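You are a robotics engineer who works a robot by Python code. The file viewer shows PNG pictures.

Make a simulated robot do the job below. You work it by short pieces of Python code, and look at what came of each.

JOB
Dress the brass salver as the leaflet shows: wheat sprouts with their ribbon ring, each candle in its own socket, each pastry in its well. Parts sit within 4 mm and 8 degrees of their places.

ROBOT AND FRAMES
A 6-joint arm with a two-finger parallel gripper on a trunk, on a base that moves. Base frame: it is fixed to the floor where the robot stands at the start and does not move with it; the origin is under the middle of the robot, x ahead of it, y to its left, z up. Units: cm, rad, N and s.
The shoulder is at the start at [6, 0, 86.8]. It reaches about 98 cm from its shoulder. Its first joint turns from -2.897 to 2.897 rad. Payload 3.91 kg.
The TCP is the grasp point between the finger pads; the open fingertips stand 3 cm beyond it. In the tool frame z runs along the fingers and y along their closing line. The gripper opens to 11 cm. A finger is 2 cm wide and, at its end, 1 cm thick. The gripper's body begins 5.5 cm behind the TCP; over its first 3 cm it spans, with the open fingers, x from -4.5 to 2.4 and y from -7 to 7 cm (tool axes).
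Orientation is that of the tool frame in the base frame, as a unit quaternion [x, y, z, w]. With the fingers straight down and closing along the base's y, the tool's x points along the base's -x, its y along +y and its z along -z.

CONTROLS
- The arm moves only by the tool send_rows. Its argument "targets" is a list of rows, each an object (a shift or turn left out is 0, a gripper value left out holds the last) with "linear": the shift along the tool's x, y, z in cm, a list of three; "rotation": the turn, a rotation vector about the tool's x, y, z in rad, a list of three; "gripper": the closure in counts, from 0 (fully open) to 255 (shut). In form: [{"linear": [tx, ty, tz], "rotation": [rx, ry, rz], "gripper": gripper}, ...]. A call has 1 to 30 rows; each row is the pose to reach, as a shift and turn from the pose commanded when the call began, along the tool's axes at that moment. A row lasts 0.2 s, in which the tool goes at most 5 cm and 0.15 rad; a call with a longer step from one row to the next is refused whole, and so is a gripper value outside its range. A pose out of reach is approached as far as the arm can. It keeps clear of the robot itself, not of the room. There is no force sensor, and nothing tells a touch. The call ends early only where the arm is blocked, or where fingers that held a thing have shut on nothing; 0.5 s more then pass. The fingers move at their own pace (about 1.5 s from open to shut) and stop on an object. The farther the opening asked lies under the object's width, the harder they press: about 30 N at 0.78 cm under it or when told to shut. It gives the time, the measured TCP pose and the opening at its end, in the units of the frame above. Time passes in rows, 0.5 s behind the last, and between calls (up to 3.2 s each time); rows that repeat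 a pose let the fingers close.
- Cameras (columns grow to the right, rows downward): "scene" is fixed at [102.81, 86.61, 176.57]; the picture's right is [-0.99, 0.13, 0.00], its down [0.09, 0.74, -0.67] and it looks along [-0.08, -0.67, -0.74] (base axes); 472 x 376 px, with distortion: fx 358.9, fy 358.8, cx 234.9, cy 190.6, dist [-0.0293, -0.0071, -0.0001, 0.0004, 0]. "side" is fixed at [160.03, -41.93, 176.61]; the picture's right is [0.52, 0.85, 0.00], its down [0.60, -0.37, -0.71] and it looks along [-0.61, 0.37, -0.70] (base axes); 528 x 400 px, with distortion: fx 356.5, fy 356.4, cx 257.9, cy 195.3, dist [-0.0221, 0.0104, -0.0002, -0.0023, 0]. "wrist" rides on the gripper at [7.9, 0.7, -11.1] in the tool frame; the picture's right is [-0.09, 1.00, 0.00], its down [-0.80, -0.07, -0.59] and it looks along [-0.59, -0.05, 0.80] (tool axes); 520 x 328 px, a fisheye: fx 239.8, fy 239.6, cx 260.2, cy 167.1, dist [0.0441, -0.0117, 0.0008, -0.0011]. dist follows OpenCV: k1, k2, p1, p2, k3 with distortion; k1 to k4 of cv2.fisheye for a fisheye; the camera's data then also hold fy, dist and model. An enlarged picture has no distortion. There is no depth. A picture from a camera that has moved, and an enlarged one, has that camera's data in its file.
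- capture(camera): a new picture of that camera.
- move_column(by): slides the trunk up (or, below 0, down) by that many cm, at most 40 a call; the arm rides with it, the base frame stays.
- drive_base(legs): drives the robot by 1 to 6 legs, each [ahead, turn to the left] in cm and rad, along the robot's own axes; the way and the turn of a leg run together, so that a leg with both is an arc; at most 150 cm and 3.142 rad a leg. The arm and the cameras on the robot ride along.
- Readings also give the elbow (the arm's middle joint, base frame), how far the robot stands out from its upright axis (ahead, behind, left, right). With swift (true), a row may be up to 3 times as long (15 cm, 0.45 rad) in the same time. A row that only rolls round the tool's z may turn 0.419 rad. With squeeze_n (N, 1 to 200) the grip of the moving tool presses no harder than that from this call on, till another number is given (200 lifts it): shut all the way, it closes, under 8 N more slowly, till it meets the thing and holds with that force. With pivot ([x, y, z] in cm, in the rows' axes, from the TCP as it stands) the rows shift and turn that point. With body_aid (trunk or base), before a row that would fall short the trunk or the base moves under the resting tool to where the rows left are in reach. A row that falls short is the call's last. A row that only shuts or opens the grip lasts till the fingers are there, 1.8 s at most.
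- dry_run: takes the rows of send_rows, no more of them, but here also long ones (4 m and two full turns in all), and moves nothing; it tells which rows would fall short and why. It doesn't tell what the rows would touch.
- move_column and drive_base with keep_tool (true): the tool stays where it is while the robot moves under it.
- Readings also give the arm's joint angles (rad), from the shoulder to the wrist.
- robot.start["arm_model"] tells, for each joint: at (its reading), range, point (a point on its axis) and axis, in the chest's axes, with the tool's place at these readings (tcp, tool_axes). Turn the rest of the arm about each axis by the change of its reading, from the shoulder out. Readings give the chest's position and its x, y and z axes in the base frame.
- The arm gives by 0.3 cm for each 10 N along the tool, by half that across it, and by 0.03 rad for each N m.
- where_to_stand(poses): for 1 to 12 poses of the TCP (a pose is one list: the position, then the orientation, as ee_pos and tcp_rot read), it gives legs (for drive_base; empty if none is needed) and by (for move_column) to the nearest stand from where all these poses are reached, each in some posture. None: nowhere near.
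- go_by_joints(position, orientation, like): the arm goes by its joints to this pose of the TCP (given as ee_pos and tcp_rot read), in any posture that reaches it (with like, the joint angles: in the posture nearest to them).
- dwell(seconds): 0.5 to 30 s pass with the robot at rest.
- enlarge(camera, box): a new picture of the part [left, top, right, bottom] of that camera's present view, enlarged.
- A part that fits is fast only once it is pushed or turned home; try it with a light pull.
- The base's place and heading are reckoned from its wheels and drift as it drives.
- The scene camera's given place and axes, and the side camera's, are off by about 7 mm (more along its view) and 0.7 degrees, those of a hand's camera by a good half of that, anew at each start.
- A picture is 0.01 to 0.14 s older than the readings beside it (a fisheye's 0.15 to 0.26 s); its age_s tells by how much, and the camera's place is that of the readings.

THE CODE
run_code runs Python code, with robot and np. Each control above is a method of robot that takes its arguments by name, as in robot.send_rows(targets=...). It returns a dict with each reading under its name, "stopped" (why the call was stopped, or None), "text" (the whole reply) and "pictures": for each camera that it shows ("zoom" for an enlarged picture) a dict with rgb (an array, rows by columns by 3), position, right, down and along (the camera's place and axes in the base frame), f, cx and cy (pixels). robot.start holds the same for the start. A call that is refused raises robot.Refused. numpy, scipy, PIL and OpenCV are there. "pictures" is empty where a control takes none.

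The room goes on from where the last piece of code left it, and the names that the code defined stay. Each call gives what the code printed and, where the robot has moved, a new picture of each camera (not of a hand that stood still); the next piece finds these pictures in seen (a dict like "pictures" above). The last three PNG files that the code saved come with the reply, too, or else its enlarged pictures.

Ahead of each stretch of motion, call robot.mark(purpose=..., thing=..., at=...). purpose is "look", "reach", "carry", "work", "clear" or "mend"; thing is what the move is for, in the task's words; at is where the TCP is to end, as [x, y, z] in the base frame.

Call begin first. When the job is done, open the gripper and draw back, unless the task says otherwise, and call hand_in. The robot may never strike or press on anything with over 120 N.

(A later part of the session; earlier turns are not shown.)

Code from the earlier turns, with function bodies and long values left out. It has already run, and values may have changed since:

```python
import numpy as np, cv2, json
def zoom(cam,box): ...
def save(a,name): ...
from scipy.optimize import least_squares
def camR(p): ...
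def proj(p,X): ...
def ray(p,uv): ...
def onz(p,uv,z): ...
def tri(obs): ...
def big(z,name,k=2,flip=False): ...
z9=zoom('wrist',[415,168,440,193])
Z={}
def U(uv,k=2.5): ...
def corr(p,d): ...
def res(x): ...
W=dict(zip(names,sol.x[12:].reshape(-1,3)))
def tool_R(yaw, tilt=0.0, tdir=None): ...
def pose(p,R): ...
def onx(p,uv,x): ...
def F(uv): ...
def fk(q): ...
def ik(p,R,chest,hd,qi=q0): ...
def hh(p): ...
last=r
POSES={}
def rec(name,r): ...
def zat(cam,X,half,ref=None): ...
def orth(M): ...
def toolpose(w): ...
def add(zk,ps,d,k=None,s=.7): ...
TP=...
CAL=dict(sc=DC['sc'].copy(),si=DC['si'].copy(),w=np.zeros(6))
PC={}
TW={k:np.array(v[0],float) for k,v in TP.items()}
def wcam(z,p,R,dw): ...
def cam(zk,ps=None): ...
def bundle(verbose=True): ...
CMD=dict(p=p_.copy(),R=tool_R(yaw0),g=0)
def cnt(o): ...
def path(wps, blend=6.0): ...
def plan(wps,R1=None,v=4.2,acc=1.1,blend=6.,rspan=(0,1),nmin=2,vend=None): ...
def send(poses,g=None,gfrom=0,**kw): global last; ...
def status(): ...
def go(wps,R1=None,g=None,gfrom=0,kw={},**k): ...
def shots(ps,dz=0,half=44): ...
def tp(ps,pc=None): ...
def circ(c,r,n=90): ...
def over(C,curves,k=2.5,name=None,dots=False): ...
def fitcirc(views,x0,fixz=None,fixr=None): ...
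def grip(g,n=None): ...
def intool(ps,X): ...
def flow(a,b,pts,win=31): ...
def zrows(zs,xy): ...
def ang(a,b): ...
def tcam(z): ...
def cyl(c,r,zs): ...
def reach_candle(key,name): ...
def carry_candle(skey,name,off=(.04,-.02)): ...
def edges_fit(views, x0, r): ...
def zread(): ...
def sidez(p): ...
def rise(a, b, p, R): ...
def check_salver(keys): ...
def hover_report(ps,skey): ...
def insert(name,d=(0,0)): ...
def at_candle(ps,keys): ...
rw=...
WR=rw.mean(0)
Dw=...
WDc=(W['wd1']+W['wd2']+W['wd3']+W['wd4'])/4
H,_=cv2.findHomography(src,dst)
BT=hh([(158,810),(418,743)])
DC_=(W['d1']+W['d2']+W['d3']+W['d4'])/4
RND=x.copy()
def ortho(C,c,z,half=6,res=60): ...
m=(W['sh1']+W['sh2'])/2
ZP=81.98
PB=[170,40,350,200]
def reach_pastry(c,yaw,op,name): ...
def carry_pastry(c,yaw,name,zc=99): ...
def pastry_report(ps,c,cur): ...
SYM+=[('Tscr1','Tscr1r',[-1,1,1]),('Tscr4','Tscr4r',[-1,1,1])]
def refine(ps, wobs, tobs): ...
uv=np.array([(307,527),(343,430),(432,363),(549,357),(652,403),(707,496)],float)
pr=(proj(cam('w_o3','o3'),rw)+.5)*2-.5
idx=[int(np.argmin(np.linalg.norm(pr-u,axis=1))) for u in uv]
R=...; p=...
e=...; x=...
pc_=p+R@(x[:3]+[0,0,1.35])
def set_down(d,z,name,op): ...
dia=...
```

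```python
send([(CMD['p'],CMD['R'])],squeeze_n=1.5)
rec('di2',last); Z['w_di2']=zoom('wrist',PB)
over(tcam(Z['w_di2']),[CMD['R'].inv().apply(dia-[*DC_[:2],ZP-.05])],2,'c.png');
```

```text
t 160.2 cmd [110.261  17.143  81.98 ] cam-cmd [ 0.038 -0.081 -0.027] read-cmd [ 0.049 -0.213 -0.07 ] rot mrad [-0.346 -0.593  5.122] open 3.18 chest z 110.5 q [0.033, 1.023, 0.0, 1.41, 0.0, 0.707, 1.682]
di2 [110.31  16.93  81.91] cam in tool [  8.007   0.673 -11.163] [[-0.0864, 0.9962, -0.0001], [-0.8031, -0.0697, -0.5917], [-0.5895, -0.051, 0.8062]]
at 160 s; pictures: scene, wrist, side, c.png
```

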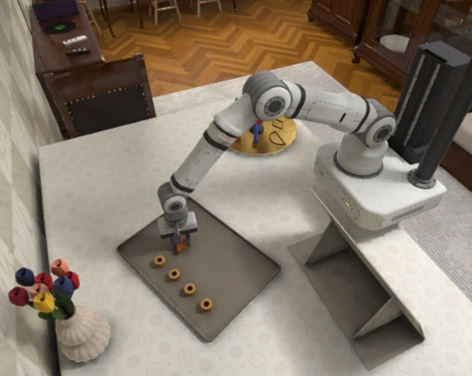

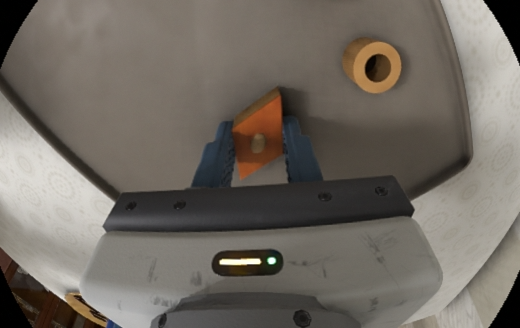

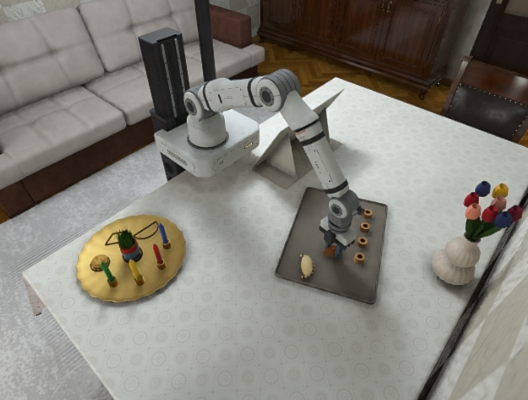

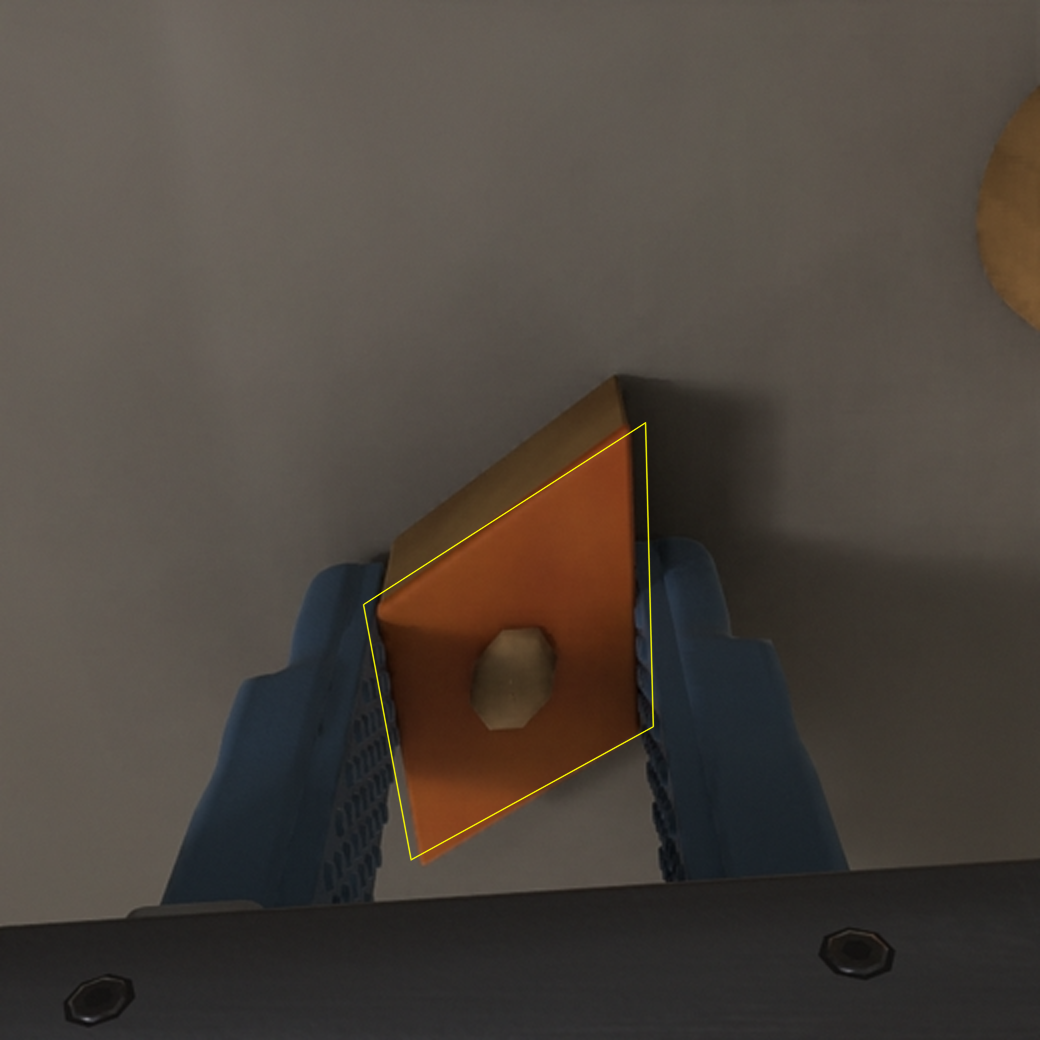

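```python
Z['w_di2b']=zoom('wrist',PB)
FP=[U(p,2) for p in [(245,682),(772,642),(320,572),(700,545),(627,427),(379,610),(425,862),(638,728)]]
print(flow(Z['w_di2'],Z['w_di2b'],FP,21).T)
a=ortho(cam('si_t1'),RND,79.6,4,70); b=ortho(cam('si_rnd'),WR,79.48,4,70)
for im in (a,b): cv2.circle(im,(280,280),int(2.62*70),(0,255,255),1,cv2.LINE_AA)
save(np.hstack([a,b]),'a.png')
```

```text
[[-0.094  0.22  -0.196  0.004  0.001  0.014  0.04   0.006]
 [ 0.     0.161  0.078  0.057  0.042  0.009 -0.014  0.023]]
at 160 s; pictures: a.png
```

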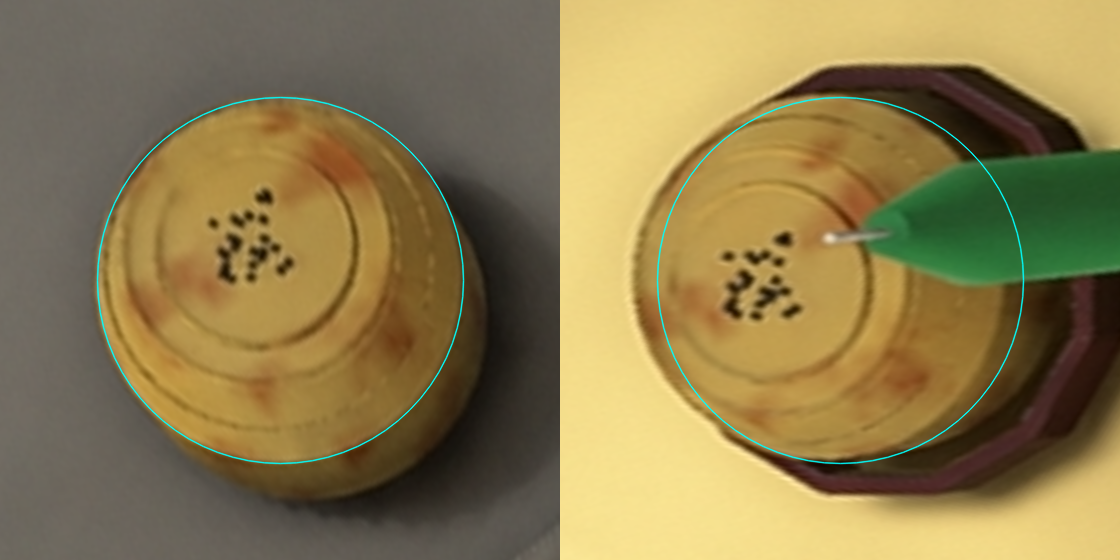

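```python
Z['w_set_round']=Z['w_set']
DP=[U(p,2) for p in [(627,427),(379,610),(425,863),(638,729)]]
dt=onz(tcam(Z['w_di2']),DP,1.6); DT=dt.mean(0); print(dt,DT)
YD=-45.15-.2; cD=WDc[:2]-tool_R(np.radians(YD)).apply(DT)[:2]+[.03,0]
p=CMD['p'].copy(); robot.mark(purpose='carry',thing='diamond pastry',at=[*map(float,cD),81.9])
go([p+[0,0,2.5]],v=1.2,acc=.5)
zz=zoom('wrist',PB); f=flow(Z['w_di2'],zz,[(257,339)],31); print(f)
if np.abs(f).max()<4 and last['opening']>3.1:
    go([[p[0],p[1],93],[*cD,100],[*cD,83.2]],tool_R(np.radians(YD)),v=4.4,acc=.7,vend=.45,blend=[6,4],rspan=(.05,.8))
    wd=np.array([W[k] for k in ('wd1','wd2','wd3','wd4','wd1')])
    pastry_report('di3',WDc,[wd])
```

```text
[[ 3.05   1.593  1.6  ]
 [ 0.979 -1.612  1.6  ]
 [-3.177 -1.591  1.6  ]
 [-1.098  1.593  1.6  ]] [-0.061 -0.004  1.6  ]
t 161.7 cmd [110.261  17.143  84.48 ] cam-cmd [-0.011 -0.076 -0.071] read-cmd [-0.091 -0.123  0.02 ] rot mrad [ 0.143 -0.585  2.789] open 3.18 chest z 110.5 q [0.031, 0.977, 0.0, 1.426, 0.0, 0.738, 1.684]
[[-0.05  -0.232]]
t 167.9 cmd [ 65.287 -43.107  83.2  ] cam-cmd [-0.175  0.005  0.024] read-cmd [-0.157 -0.033  0.02 ] rot mrad [-1.096 -3.456 -1.606] open 3.18 chest z 110.5 q [1.499, 0.771, 0.0, 1.981, 0.003, 0.386, -0.44]
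di3 [ 65.13 -43.14  83.22] cam in tool [  7.935   0.699 -11.108] [[-0.0877, 0.9961, 0.0003], [-0.8019, -0.0704, -0.5933], [-0.591, -0.0523, 0.805]]
at 168 s; pictures: scene, wrist, side, a.png, b.png, c.png
```

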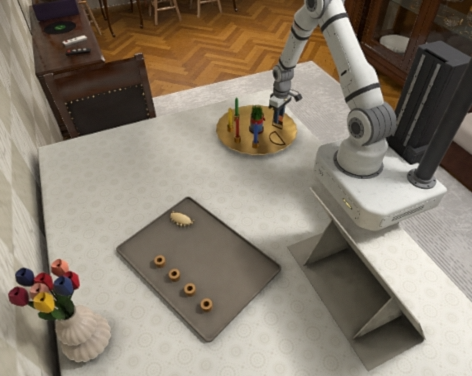

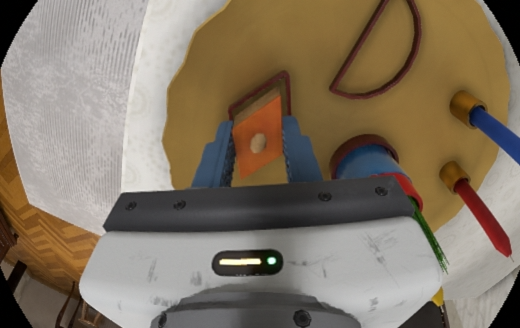

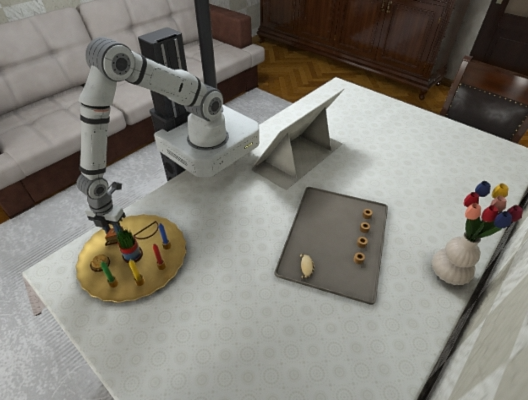

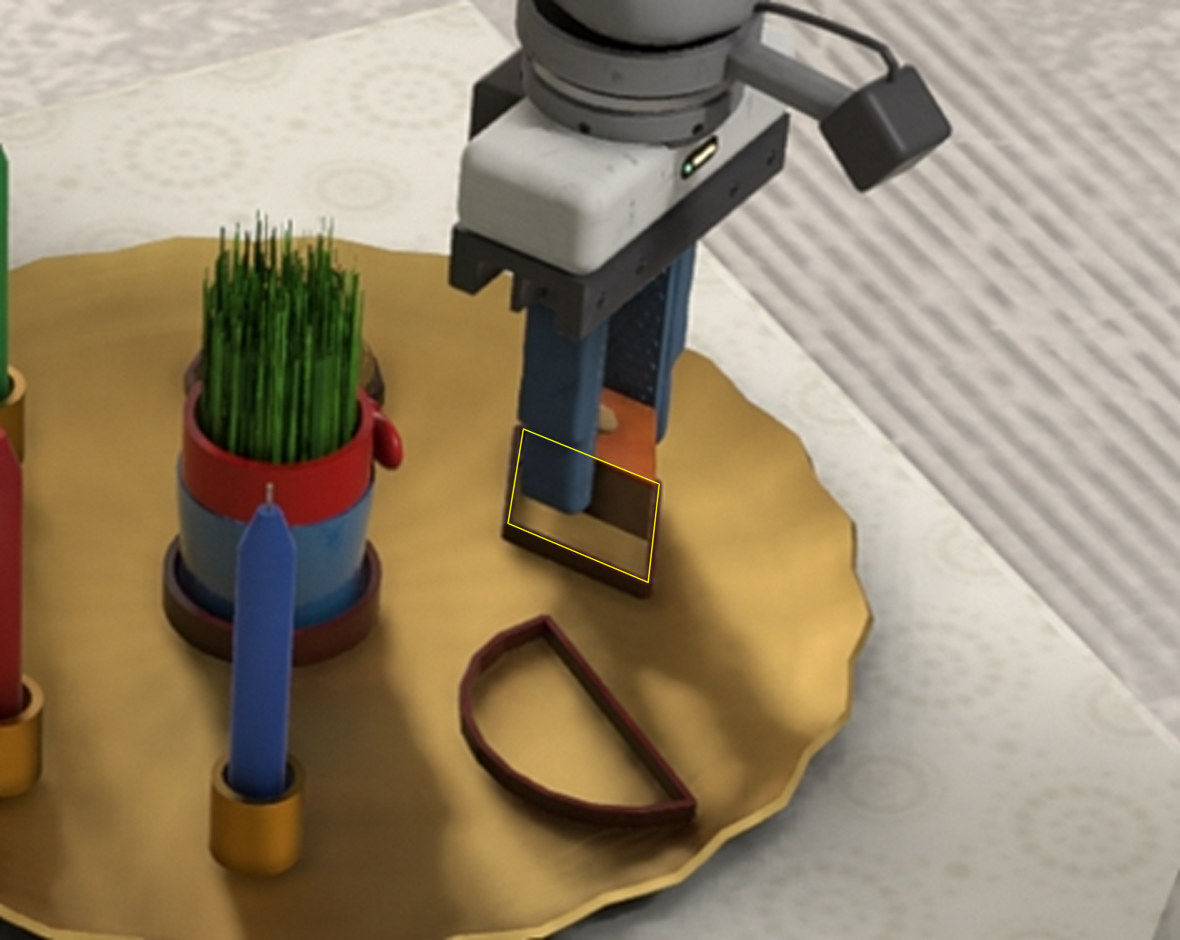

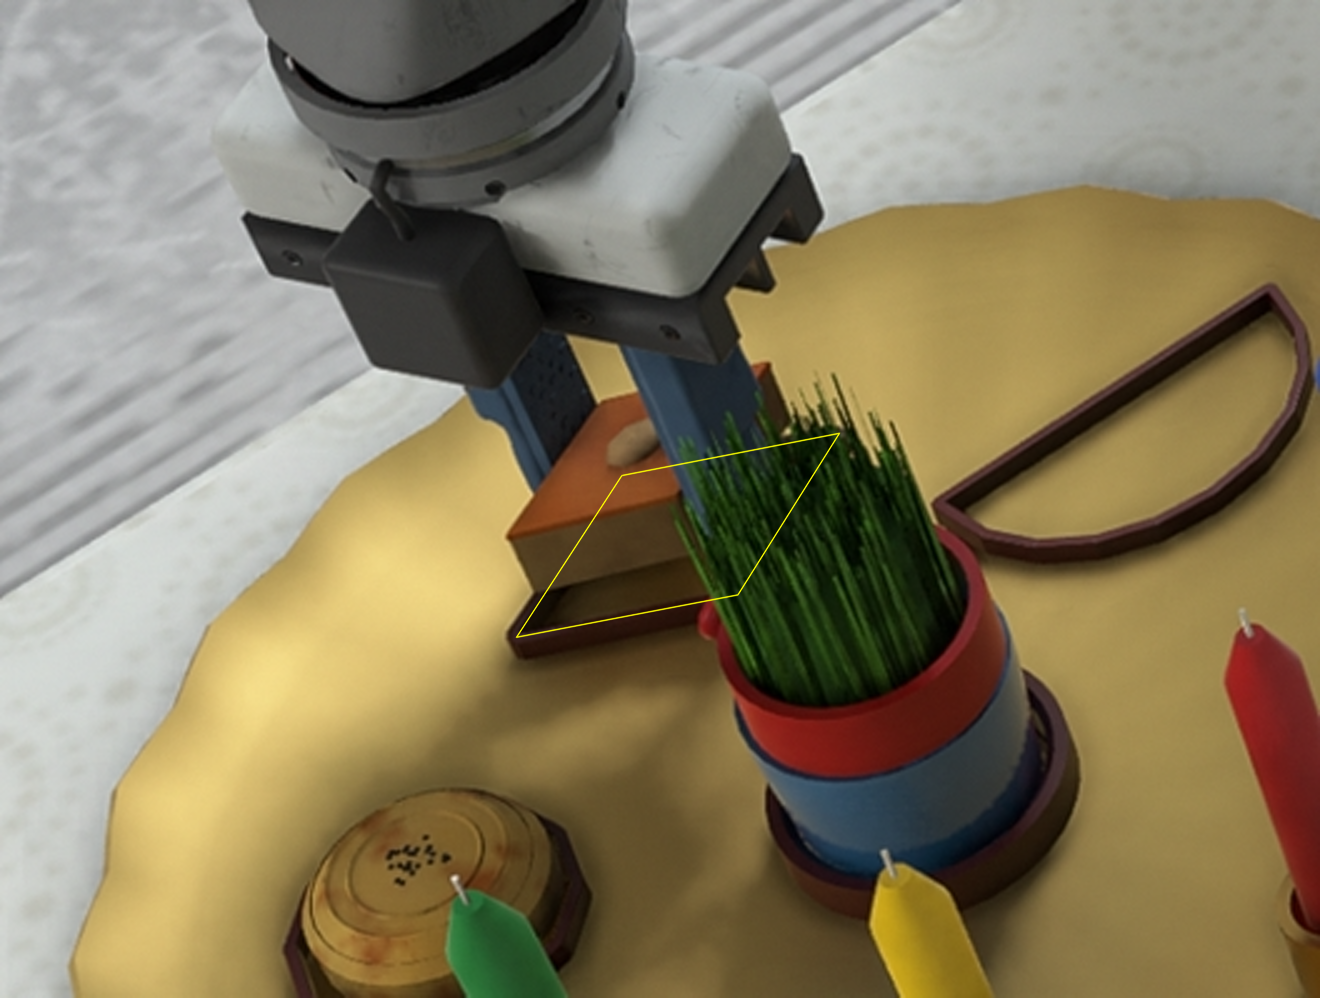

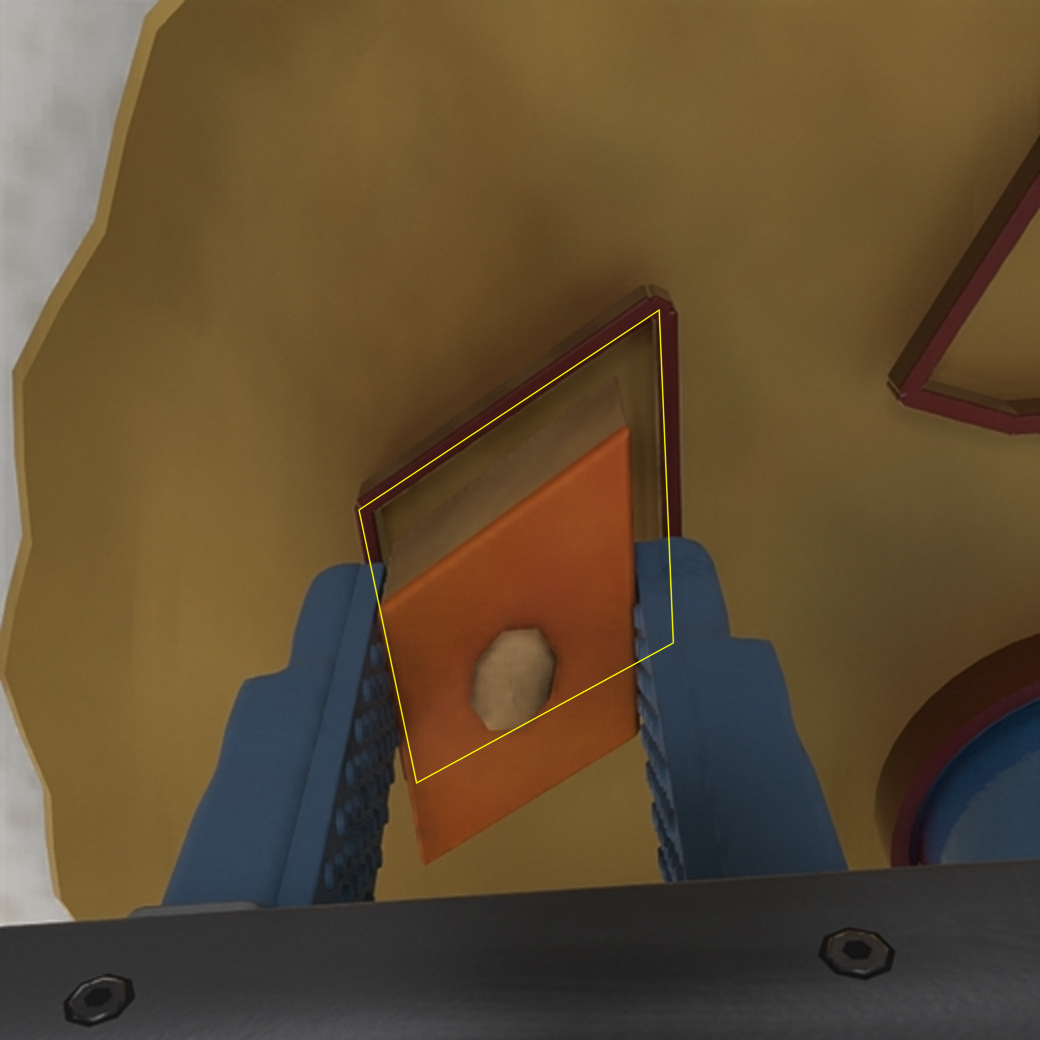

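```python
p,R=refine('di3',[('w_di3',np.array([W['wd2'],W['wD1']]),[(367,509),(911,395)])],[('sc_di3','Tscr1r',(602,300)),('sc_di3','Tscr2r',(641,267)),('sc_di3','Tscr3r',(734,189)),('sc_di3','Tscr4r',(772,157)),('si_di3','Tscr1',(670,332)),('si_di3','Tscr2',(582,316)),('si_di3','Tscr4',(292,257))])
C=cam('w_di3','di3'); zw=W['wd1'][2]
q=onz(C,U([(657,321),(375,513),(666,530),(677,315),(682,530)],2),zw); print(q)
us=np.array([np.cos(np.radians(14.65)),np.sin(np.radians(14.65)),0]); vs=np.array([-us[1],us[0],0])
print('acute inner u,v',(q[0]-WDc)@us,(q[0]-WDc)@vs,'obtuse inner',(q[1]-WDc)@us,(q[1]-WDc)@vs, 'wall dir',ang(q[4],q[3]))
dc=p+R@(DT+[0,0,2.05]); print('pastry bottom',dc,'off',WDc-dc,'face dir',np.degrees(np.arctan2(R[1,0],R[0,0])))
# round pastry at set-down
POSES['os']=dict(p=np.array([73.1,-50.69,81.97]),w=Z['w_set_round'],open=4.98)
uv=np.array([(262,362),(333,314),(427,309),(506,346)],float)/1.5*2
p2,R2=refine('os',[('w_set_round',rw[[1,2,3,4]],uv),('w_set_round',W['wd1'],np.array((78,104))/1.5*2)],[])
print('tcp',p2,'pastry-well',p2+R2@[-.024,0,3.65]-WR, flow(Z['w_o3'],Z['w_set_round'],[(255,338)],41))
Z['sc_rnd']=zat('scene',WR+[0,0,1],40)
im=over(cam('sc_rnd'),[circ([*WR[:2],79.48],2.62),circ(WR,3.15)],10); u,v=((proj(cam('sc_rnd'),WR+[0,0,.5])[0]+.5)*10).astype(int); save(cv2.convertScaleAbs(im[v-400:v+400,u-550:u+550],alpha=1.6),'a.png')
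```

```text
refine [-0.01  -0.06  -0.041] [-0.818  1.093 -0.963] 2.27344671606249
[[ 64.293 -39.219  78.737]
 [ 62.983 -43.769  78.737]
 [ 66.415 -41.279  78.737]
 [ 64.443 -38.997  78.737]
 [ 66.596 -41.131  78.737]]
acute inner u,v 0.02383223373847343 4.060336037831563 obtuse inner -2.3938908785291093 -0.009671990688806422 wall dir 135.25185585026094
pastry bottom [ 65.16  -43.235  79.531] off [ 0.137  0.082 -0.795] face dir 134.50290089958105
refine [-0.038  0.086  0.084] [ 0.406  0.159 -0.964] 1.7771579055797915
tcp [ 73.052 -50.596  82.047] pastry-well [-0.197  0.094 -0.339] [[0.003 0.205]]
at 168 s; pictures: a.png
```

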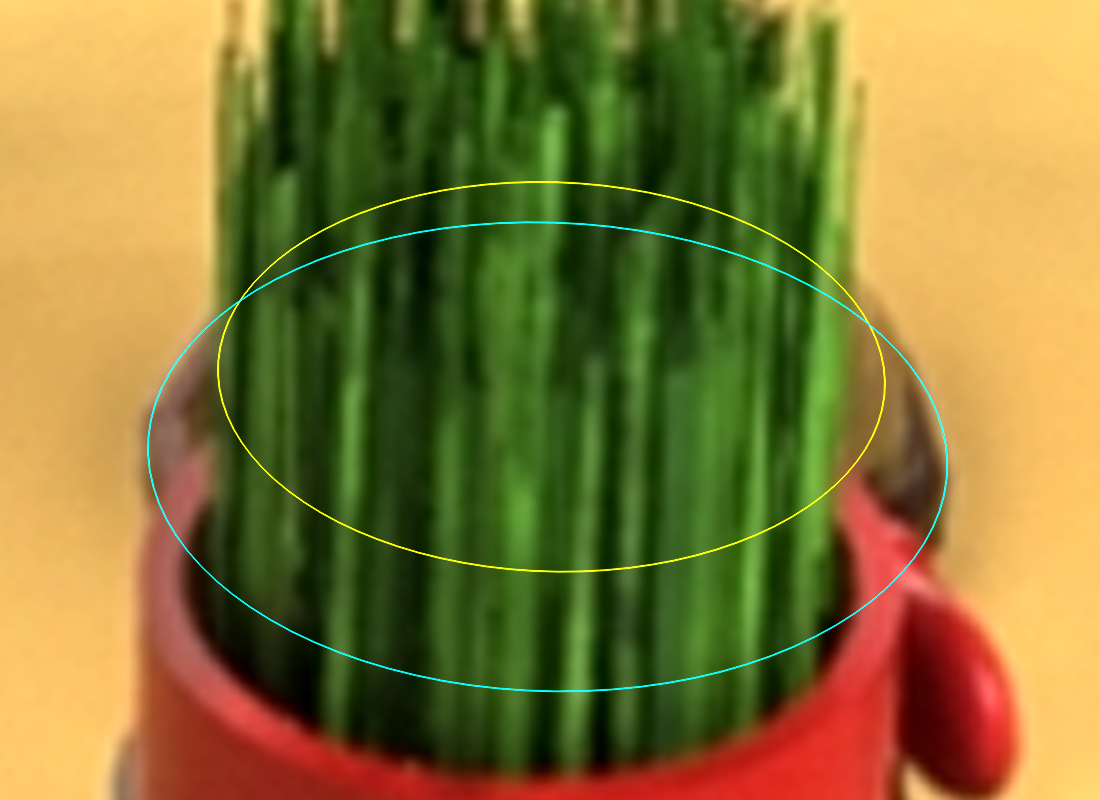

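```python
xy=CMD['p'][:2]+[.12,.07]
go([[*xy,82.7],[*xy,81.75]],tool_R(np.radians(YD+.4)),v=.5,acc=.25,vend=.1,blend=.2,rspan=(0,.4)); print(zread())
pastry_report('di4',WDc,[wd])
```

```text
t 169.4 cmd [ 65.407 -43.037  81.75 ] cam-cmd [-0.001 -0.001  0.319] read-cmd [-0.077  0.047  0.34 ] rot mrad [-1.812 -3.464  1.763] open 3.17 chest z 110.52 q [1.496, 0.801, 0.0, 1.974, 0.003, 0.365, -0.443]
82.07937994950439
di4 [ 65.33 -42.99  82.09] cam in tool [  7.815   0.699 -11.078] [[-0.0863, 0.9963, 0.0007], [-0.8017, -0.069, -0.5937], [-0.5915, -0.0518, 0.8046]]
at 169 s; pictures: scene, wrist, side, a.png, b.png, c.png
```

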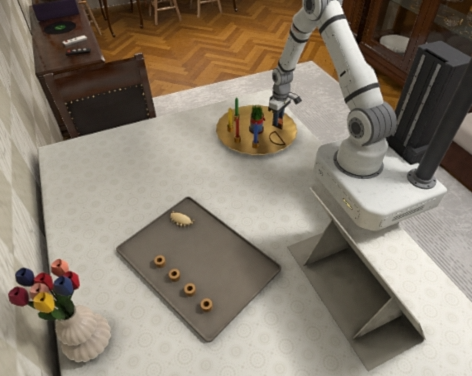

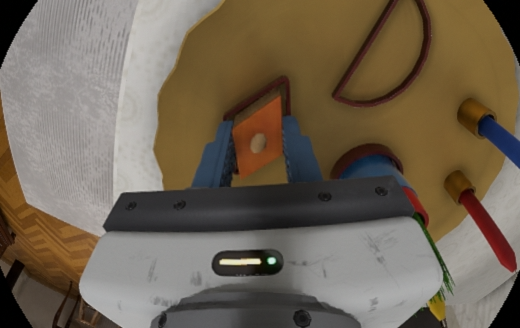

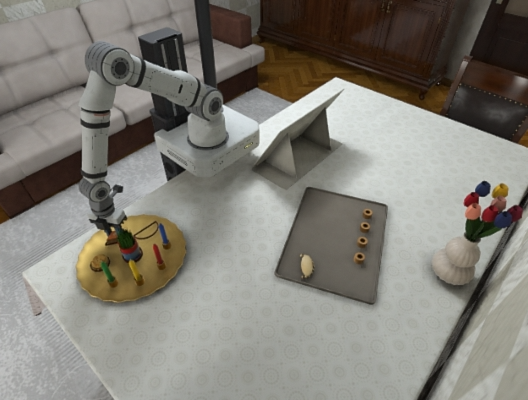

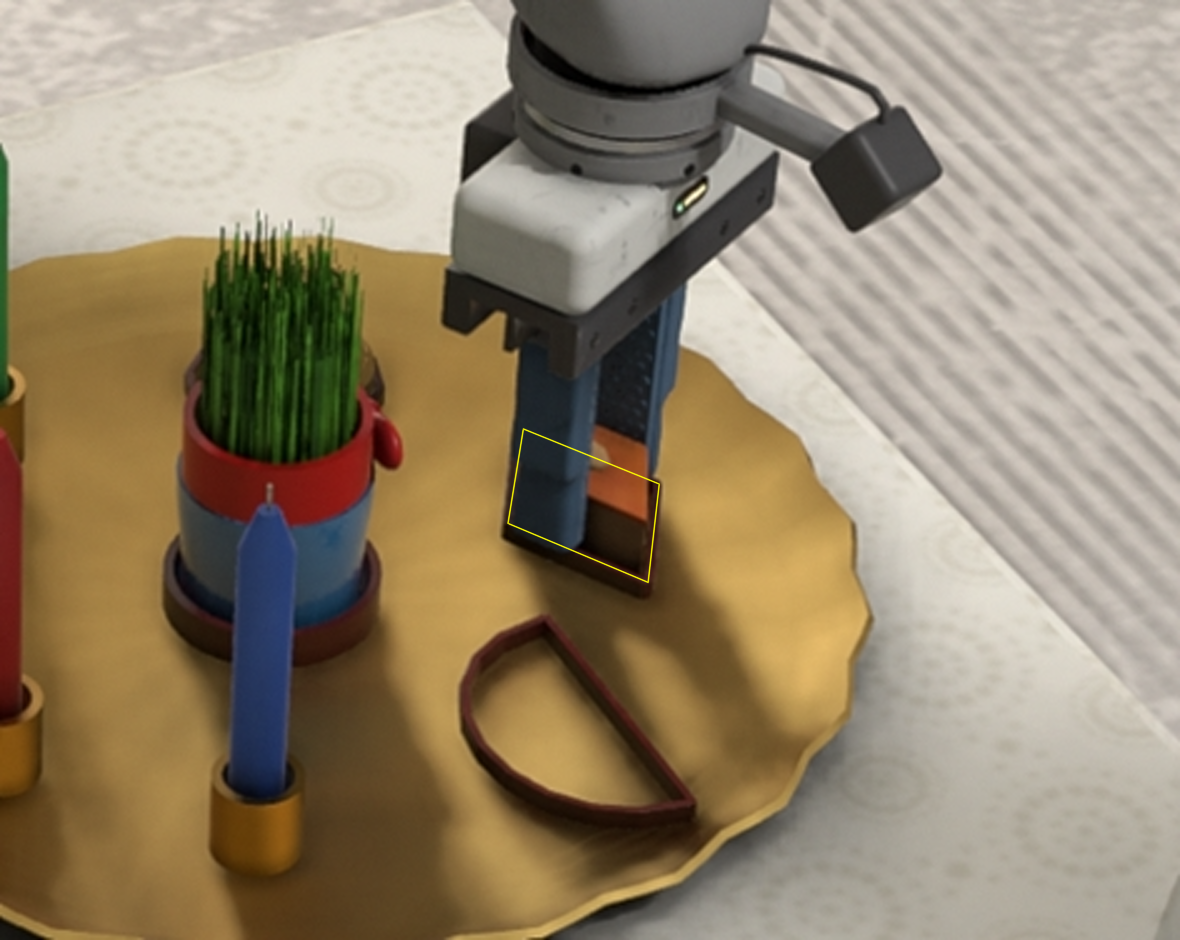

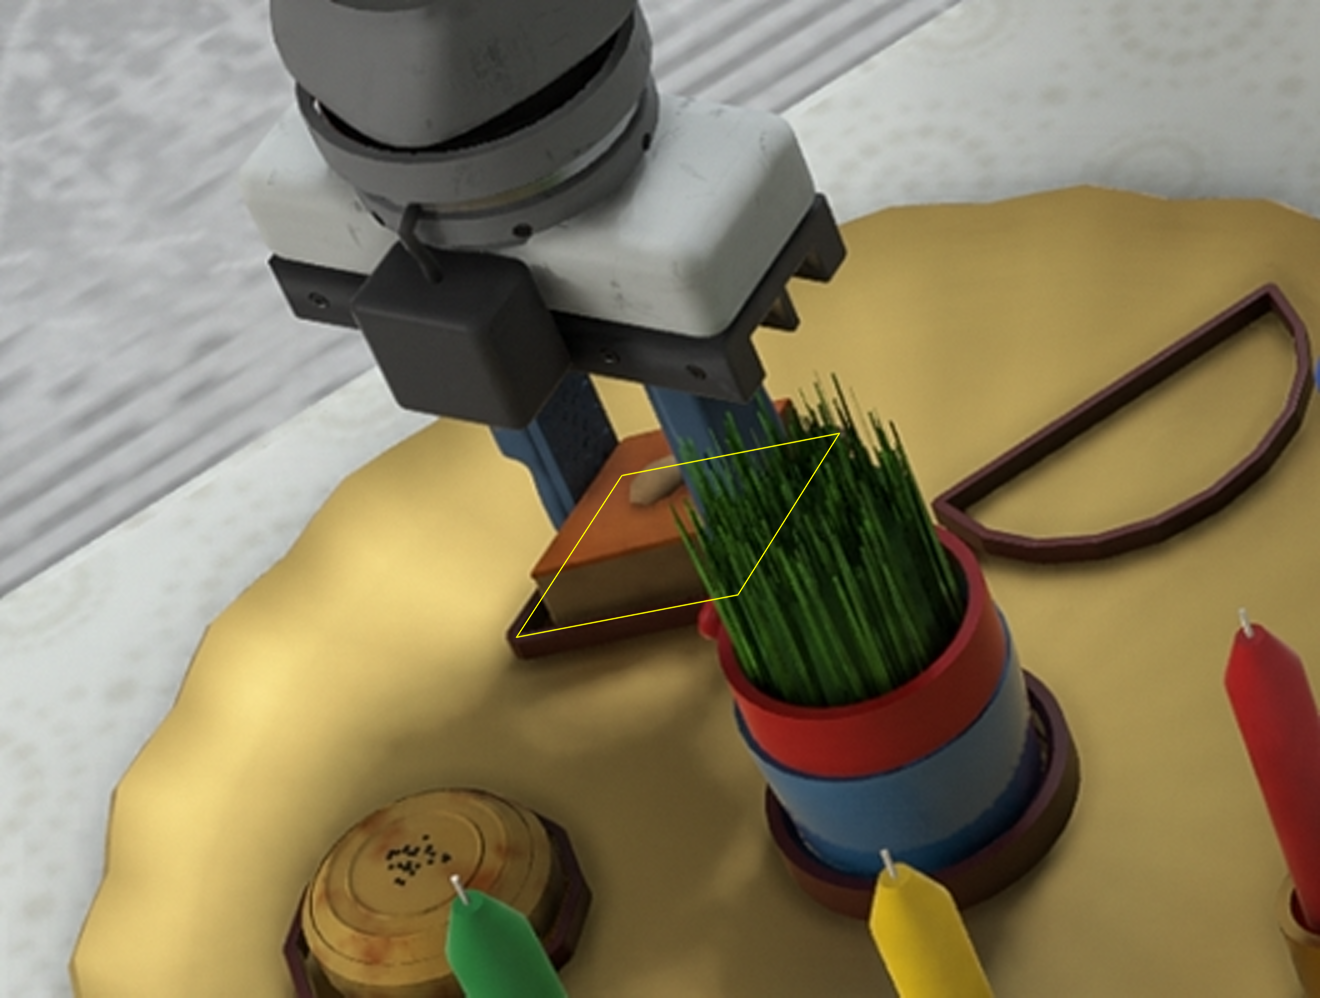

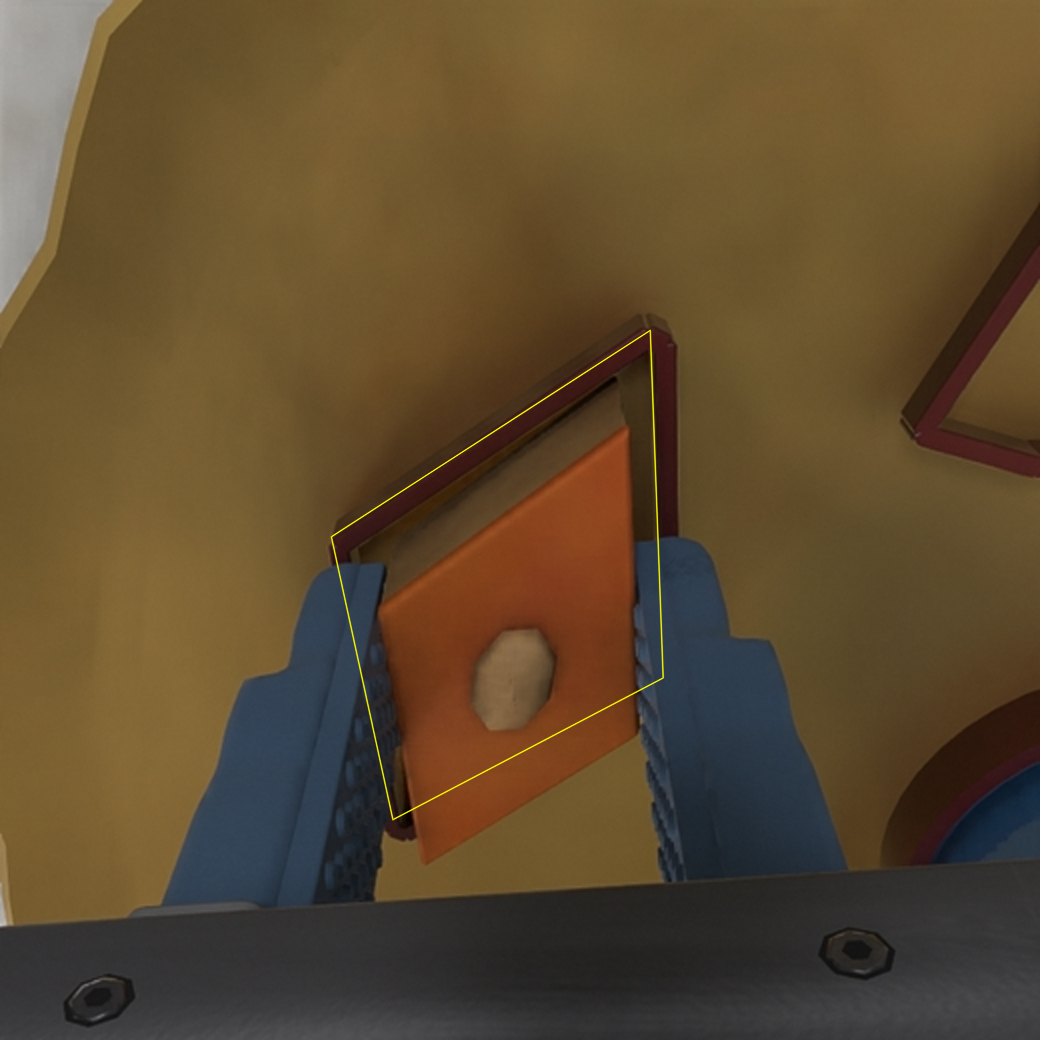

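```python
robot.mark(purpose='clear',thing='diamond pastry',at=[*map(float,xy),96.5])
send(zrows([82.12,82.12],xy),cnt(5.6),1)
if last['opening']>5:
    go([[*xy,96.5]],v=4,acc=1.1)
    rec('di5',last); Z['w_di5']=zoom('wrist',[205,35,325,175])
    over(cam('w_di5','di5'),[wd,circ(WR,3.02),circ([*WR[:2],79.48],2.62)],2,'c.png')
    Z['sc_di5']=zat('scene',WDc,40); Z['si_di5']=zat('side',(WDc+WR)/2,44)
    big(Z['sc_di5'],'a.png',2.5); big(Z['si_di5'],'b.png',2.5)
```

```text
t 170.3 cmd [ 65.407 -43.037  82.12 ] cam-cmd [-0.188  0.027 -0.072] read-cmd [-0.147  0.037  0.05 ] rot mrad [-2.415 -2.573  0.604] open 5.57 chest z 110.5 q [1.496, 0.798, 0.0, 1.977, 0.003, 0.367, -0.443]
t 172.3 cmd [ 65.407 -43.037  96.5  ] cam-cmd [-0.103 -0.048 -0.003] read-cmd [-0.077 -0.203 -0.08 ] rot mrad [-2.372 -2.526  1.551] open 5.57 chest z 110.5 q [1.494, 0.497, 0.0, 1.981, 0.002, 0.66, -0.442]
di5 [ 65.33 -43.24  96.42] cam in tool [  8.027   0.784 -11.179] [[-0.0866, 0.9963, 0.0018], [-0.8019, -0.0685, -0.5936], [-0.5912, -0.0528, 0.8047]]
at 172 s; pictures: scene, wrist, side, c.png, a.png, b.png
```

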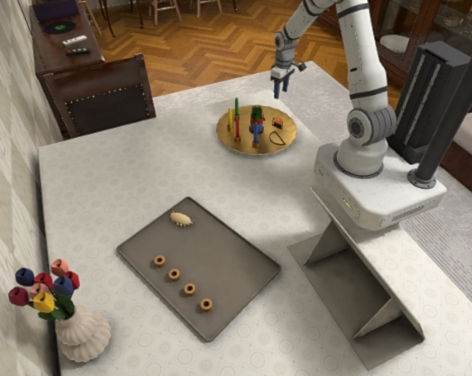

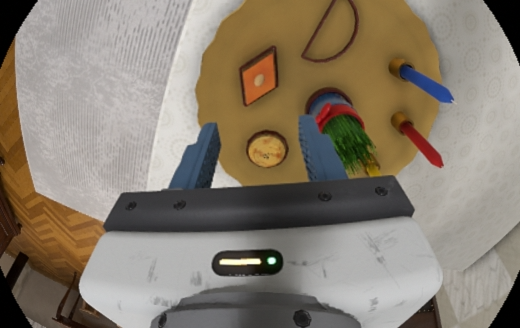

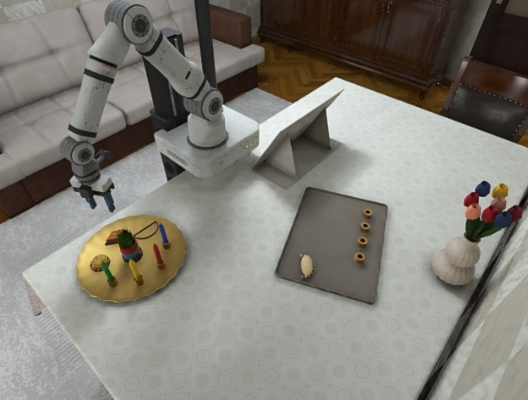

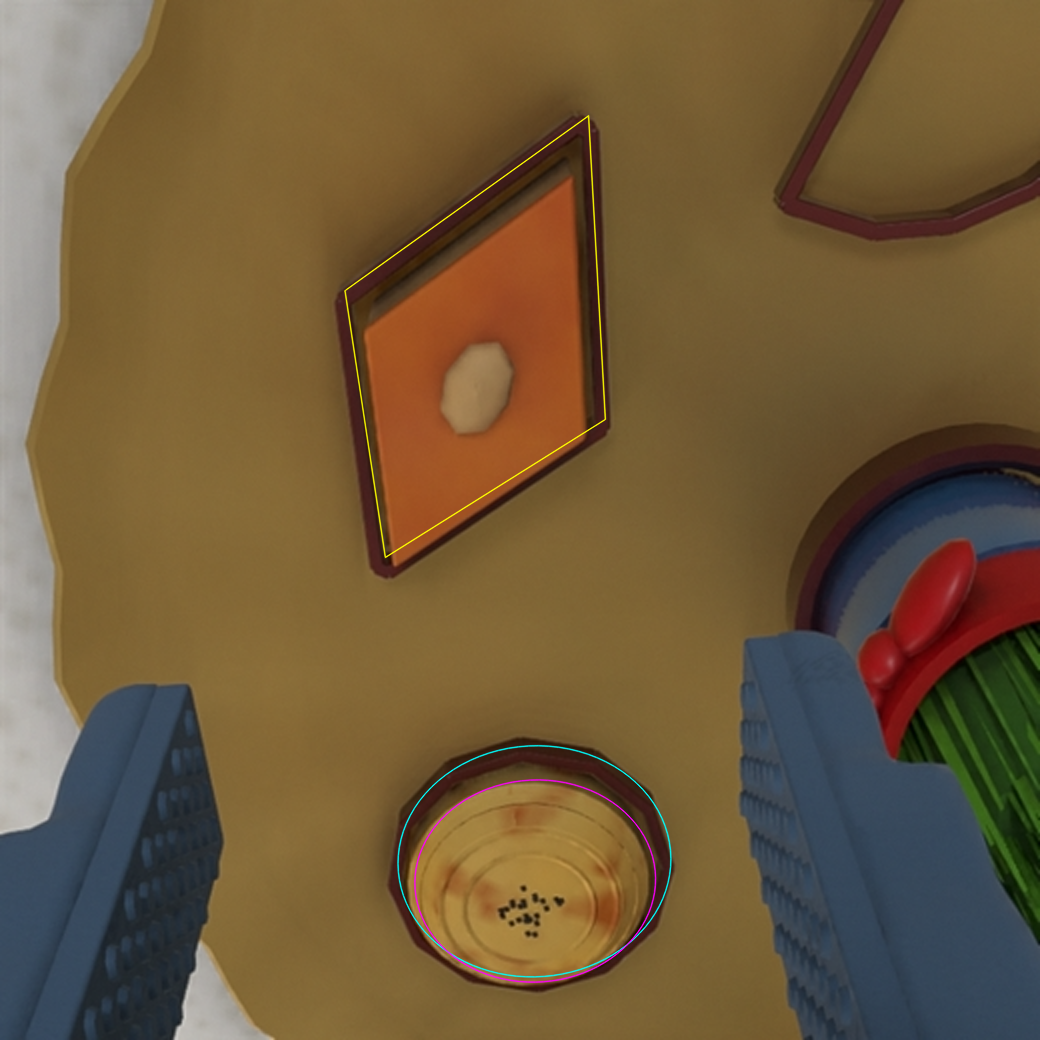

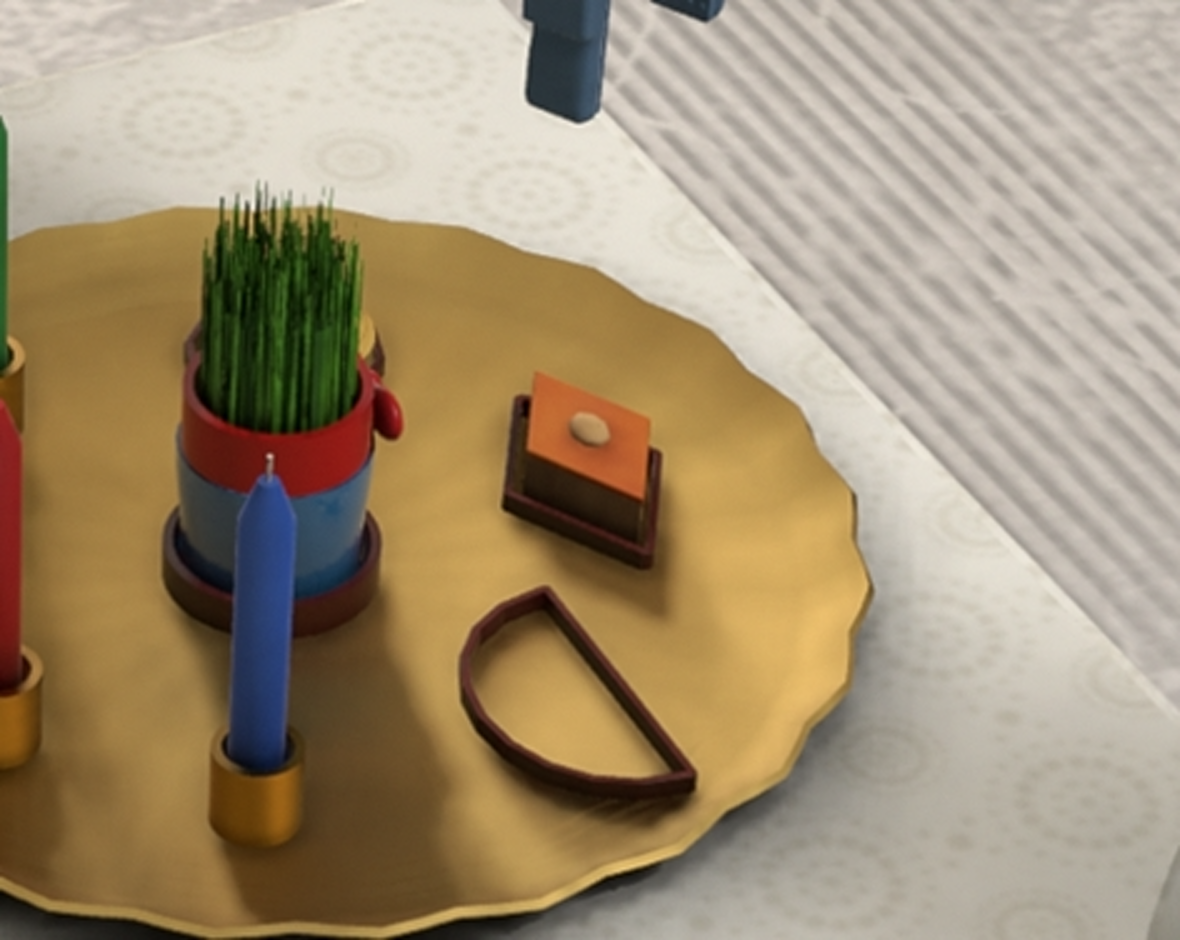

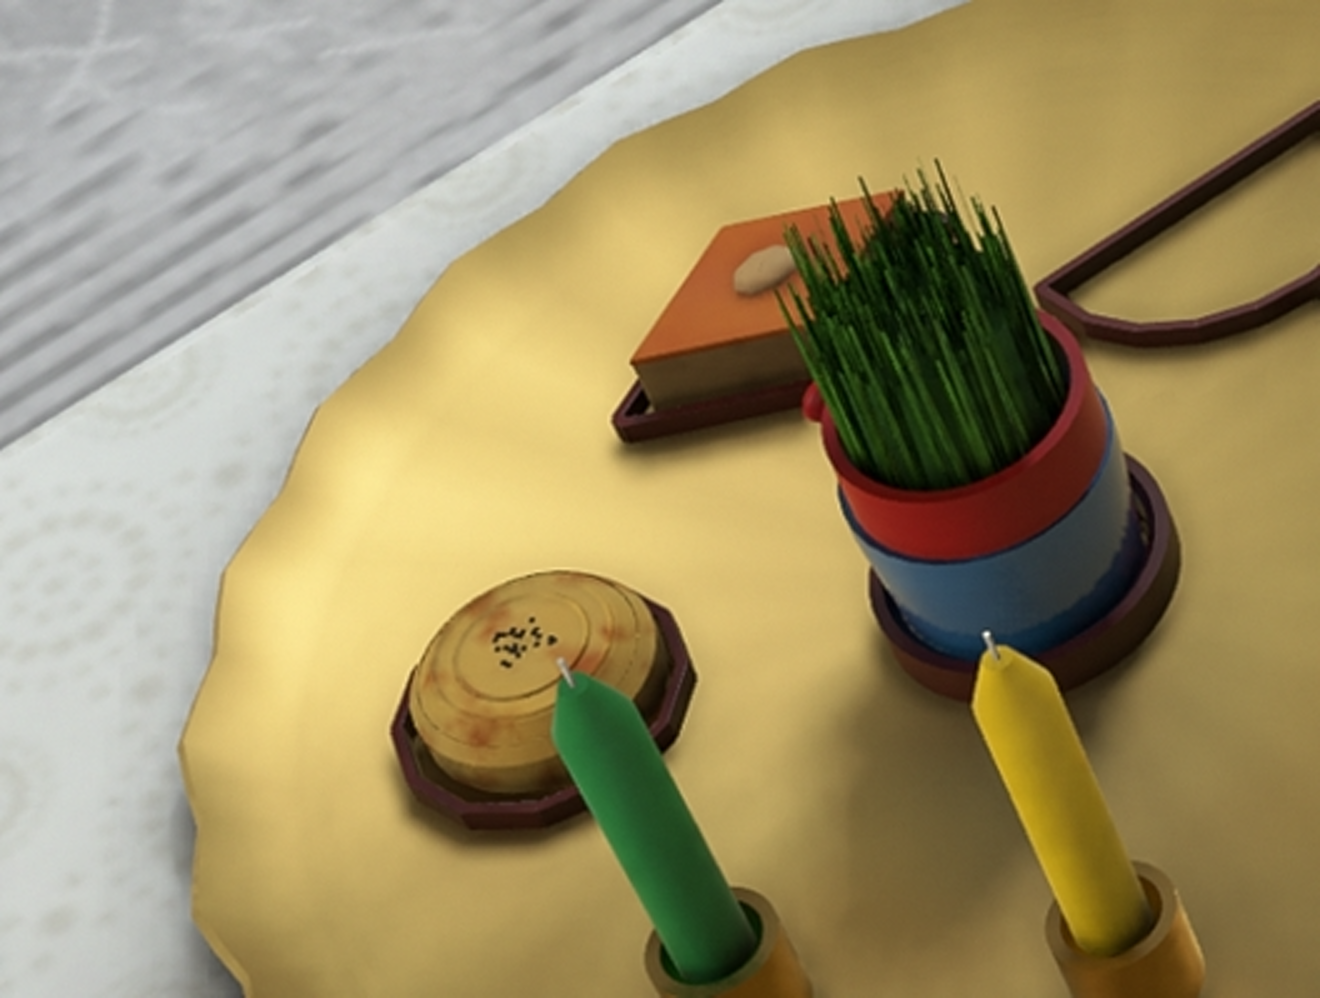

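```python
p,R=refine('di5',[('w_di5',np.array([W['wd1'],W['wd2'],W['wd3'],W['wd4'],W['wD1'],WR]),[(383,567),(343,301),(586,127),(602,427),(792,206),(531,868)])],[])
C=cam('w_di5','di5'); S=cam('sc_di5'); I=cam('si_di5')
cs=[tri([(C,U((394,567),2)),(S,U((535,372))),(I,U((630,362)))]),tri([(C,U((366,331),2)),(S,U((652,415))),(I,U((723,227)))]),tri([(C,U((572,177),2)),(S,U((644,499))),(I,U((905,189)))]),tri([(C,U((585,438),2)),(S,U((527,453)))])]
for c in cs: print(c)
Q=np.array([c[0] for c in cs]); print('diamond off',Q.mean(0)-WDc,'axis',ang(Q[0],Q[2]),'diags',np.linalg.norm(Q[0]-Q[2]),np.linalg.norm(Q[1]-Q[3]),'before',np.linalg.norm(W['d1']-W['d3']),np.linalg.norm(W['d2']-W['d4']))
print('round top',tri([(C,U((528,910),2)),(I,U((522,644)))]),WR)
save(np.hstack([ortho(cam('w_o1_s','o1'),m,78.88,6,60),ortho(cam('w_o1_s','o1'),m,79.4,6,60)]),'a.png'); print(m)
g=np.arange(-6,6,1/60); X,Y=np.meshgrid(g,-g); c0=BT.mean(0)
uv=cv2.perspectiveTransform(np.stack([X+c0[0],Y+c0[1]],-1),np.linalg.inv(H)); uv=(519-((uv+.5)/2-.5)).astype(np.float32)
im=cv2.remap(np.ascontiguousarray(z9['rgb']),uv[...,0],uv[...,1],cv2.INTER_CUBIC)
cv2.polylines(im,[(((Dw[:,:2]-c0)*[60,-60]+360)*16).astype(np.int32)],True,(0,255,255),1,cv2.LINE_AA,4); save(cv2.convertScaleAbs(im,alpha=1.4),'b.png')
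```

```text
refine [-0.074  0.111 -0.01 ] [0.886 0.442 0.792] 2.0785256022819
(array([ 66.197, -46.574,  80.215]), array([0.051, 0.042, 0.035]))
(array([ 63.241, -43.622,  80.307]), array([0.005, 0.061, 0.059]))
(array([ 64.354, -39.613,  80.258]), array([0.019, 0.021, 0.034]))
(array([ 67.317, -42.584,  80.132]), array([0.023, 0.023]))
diamond off [-0.02   0.055  1.492] axis 104.82820484437345 diags 7.2005826338659285 4.210500823002036 before 7.149226970183153 4.1830824300263485
round top (array([ 73.063, -50.666,  80.431]), array([0.027, 0.027])) [ 73.262 -50.722  78.736]
[109.359   5.003  78.881]
at 172 s; pictures: a.png, b.png
```

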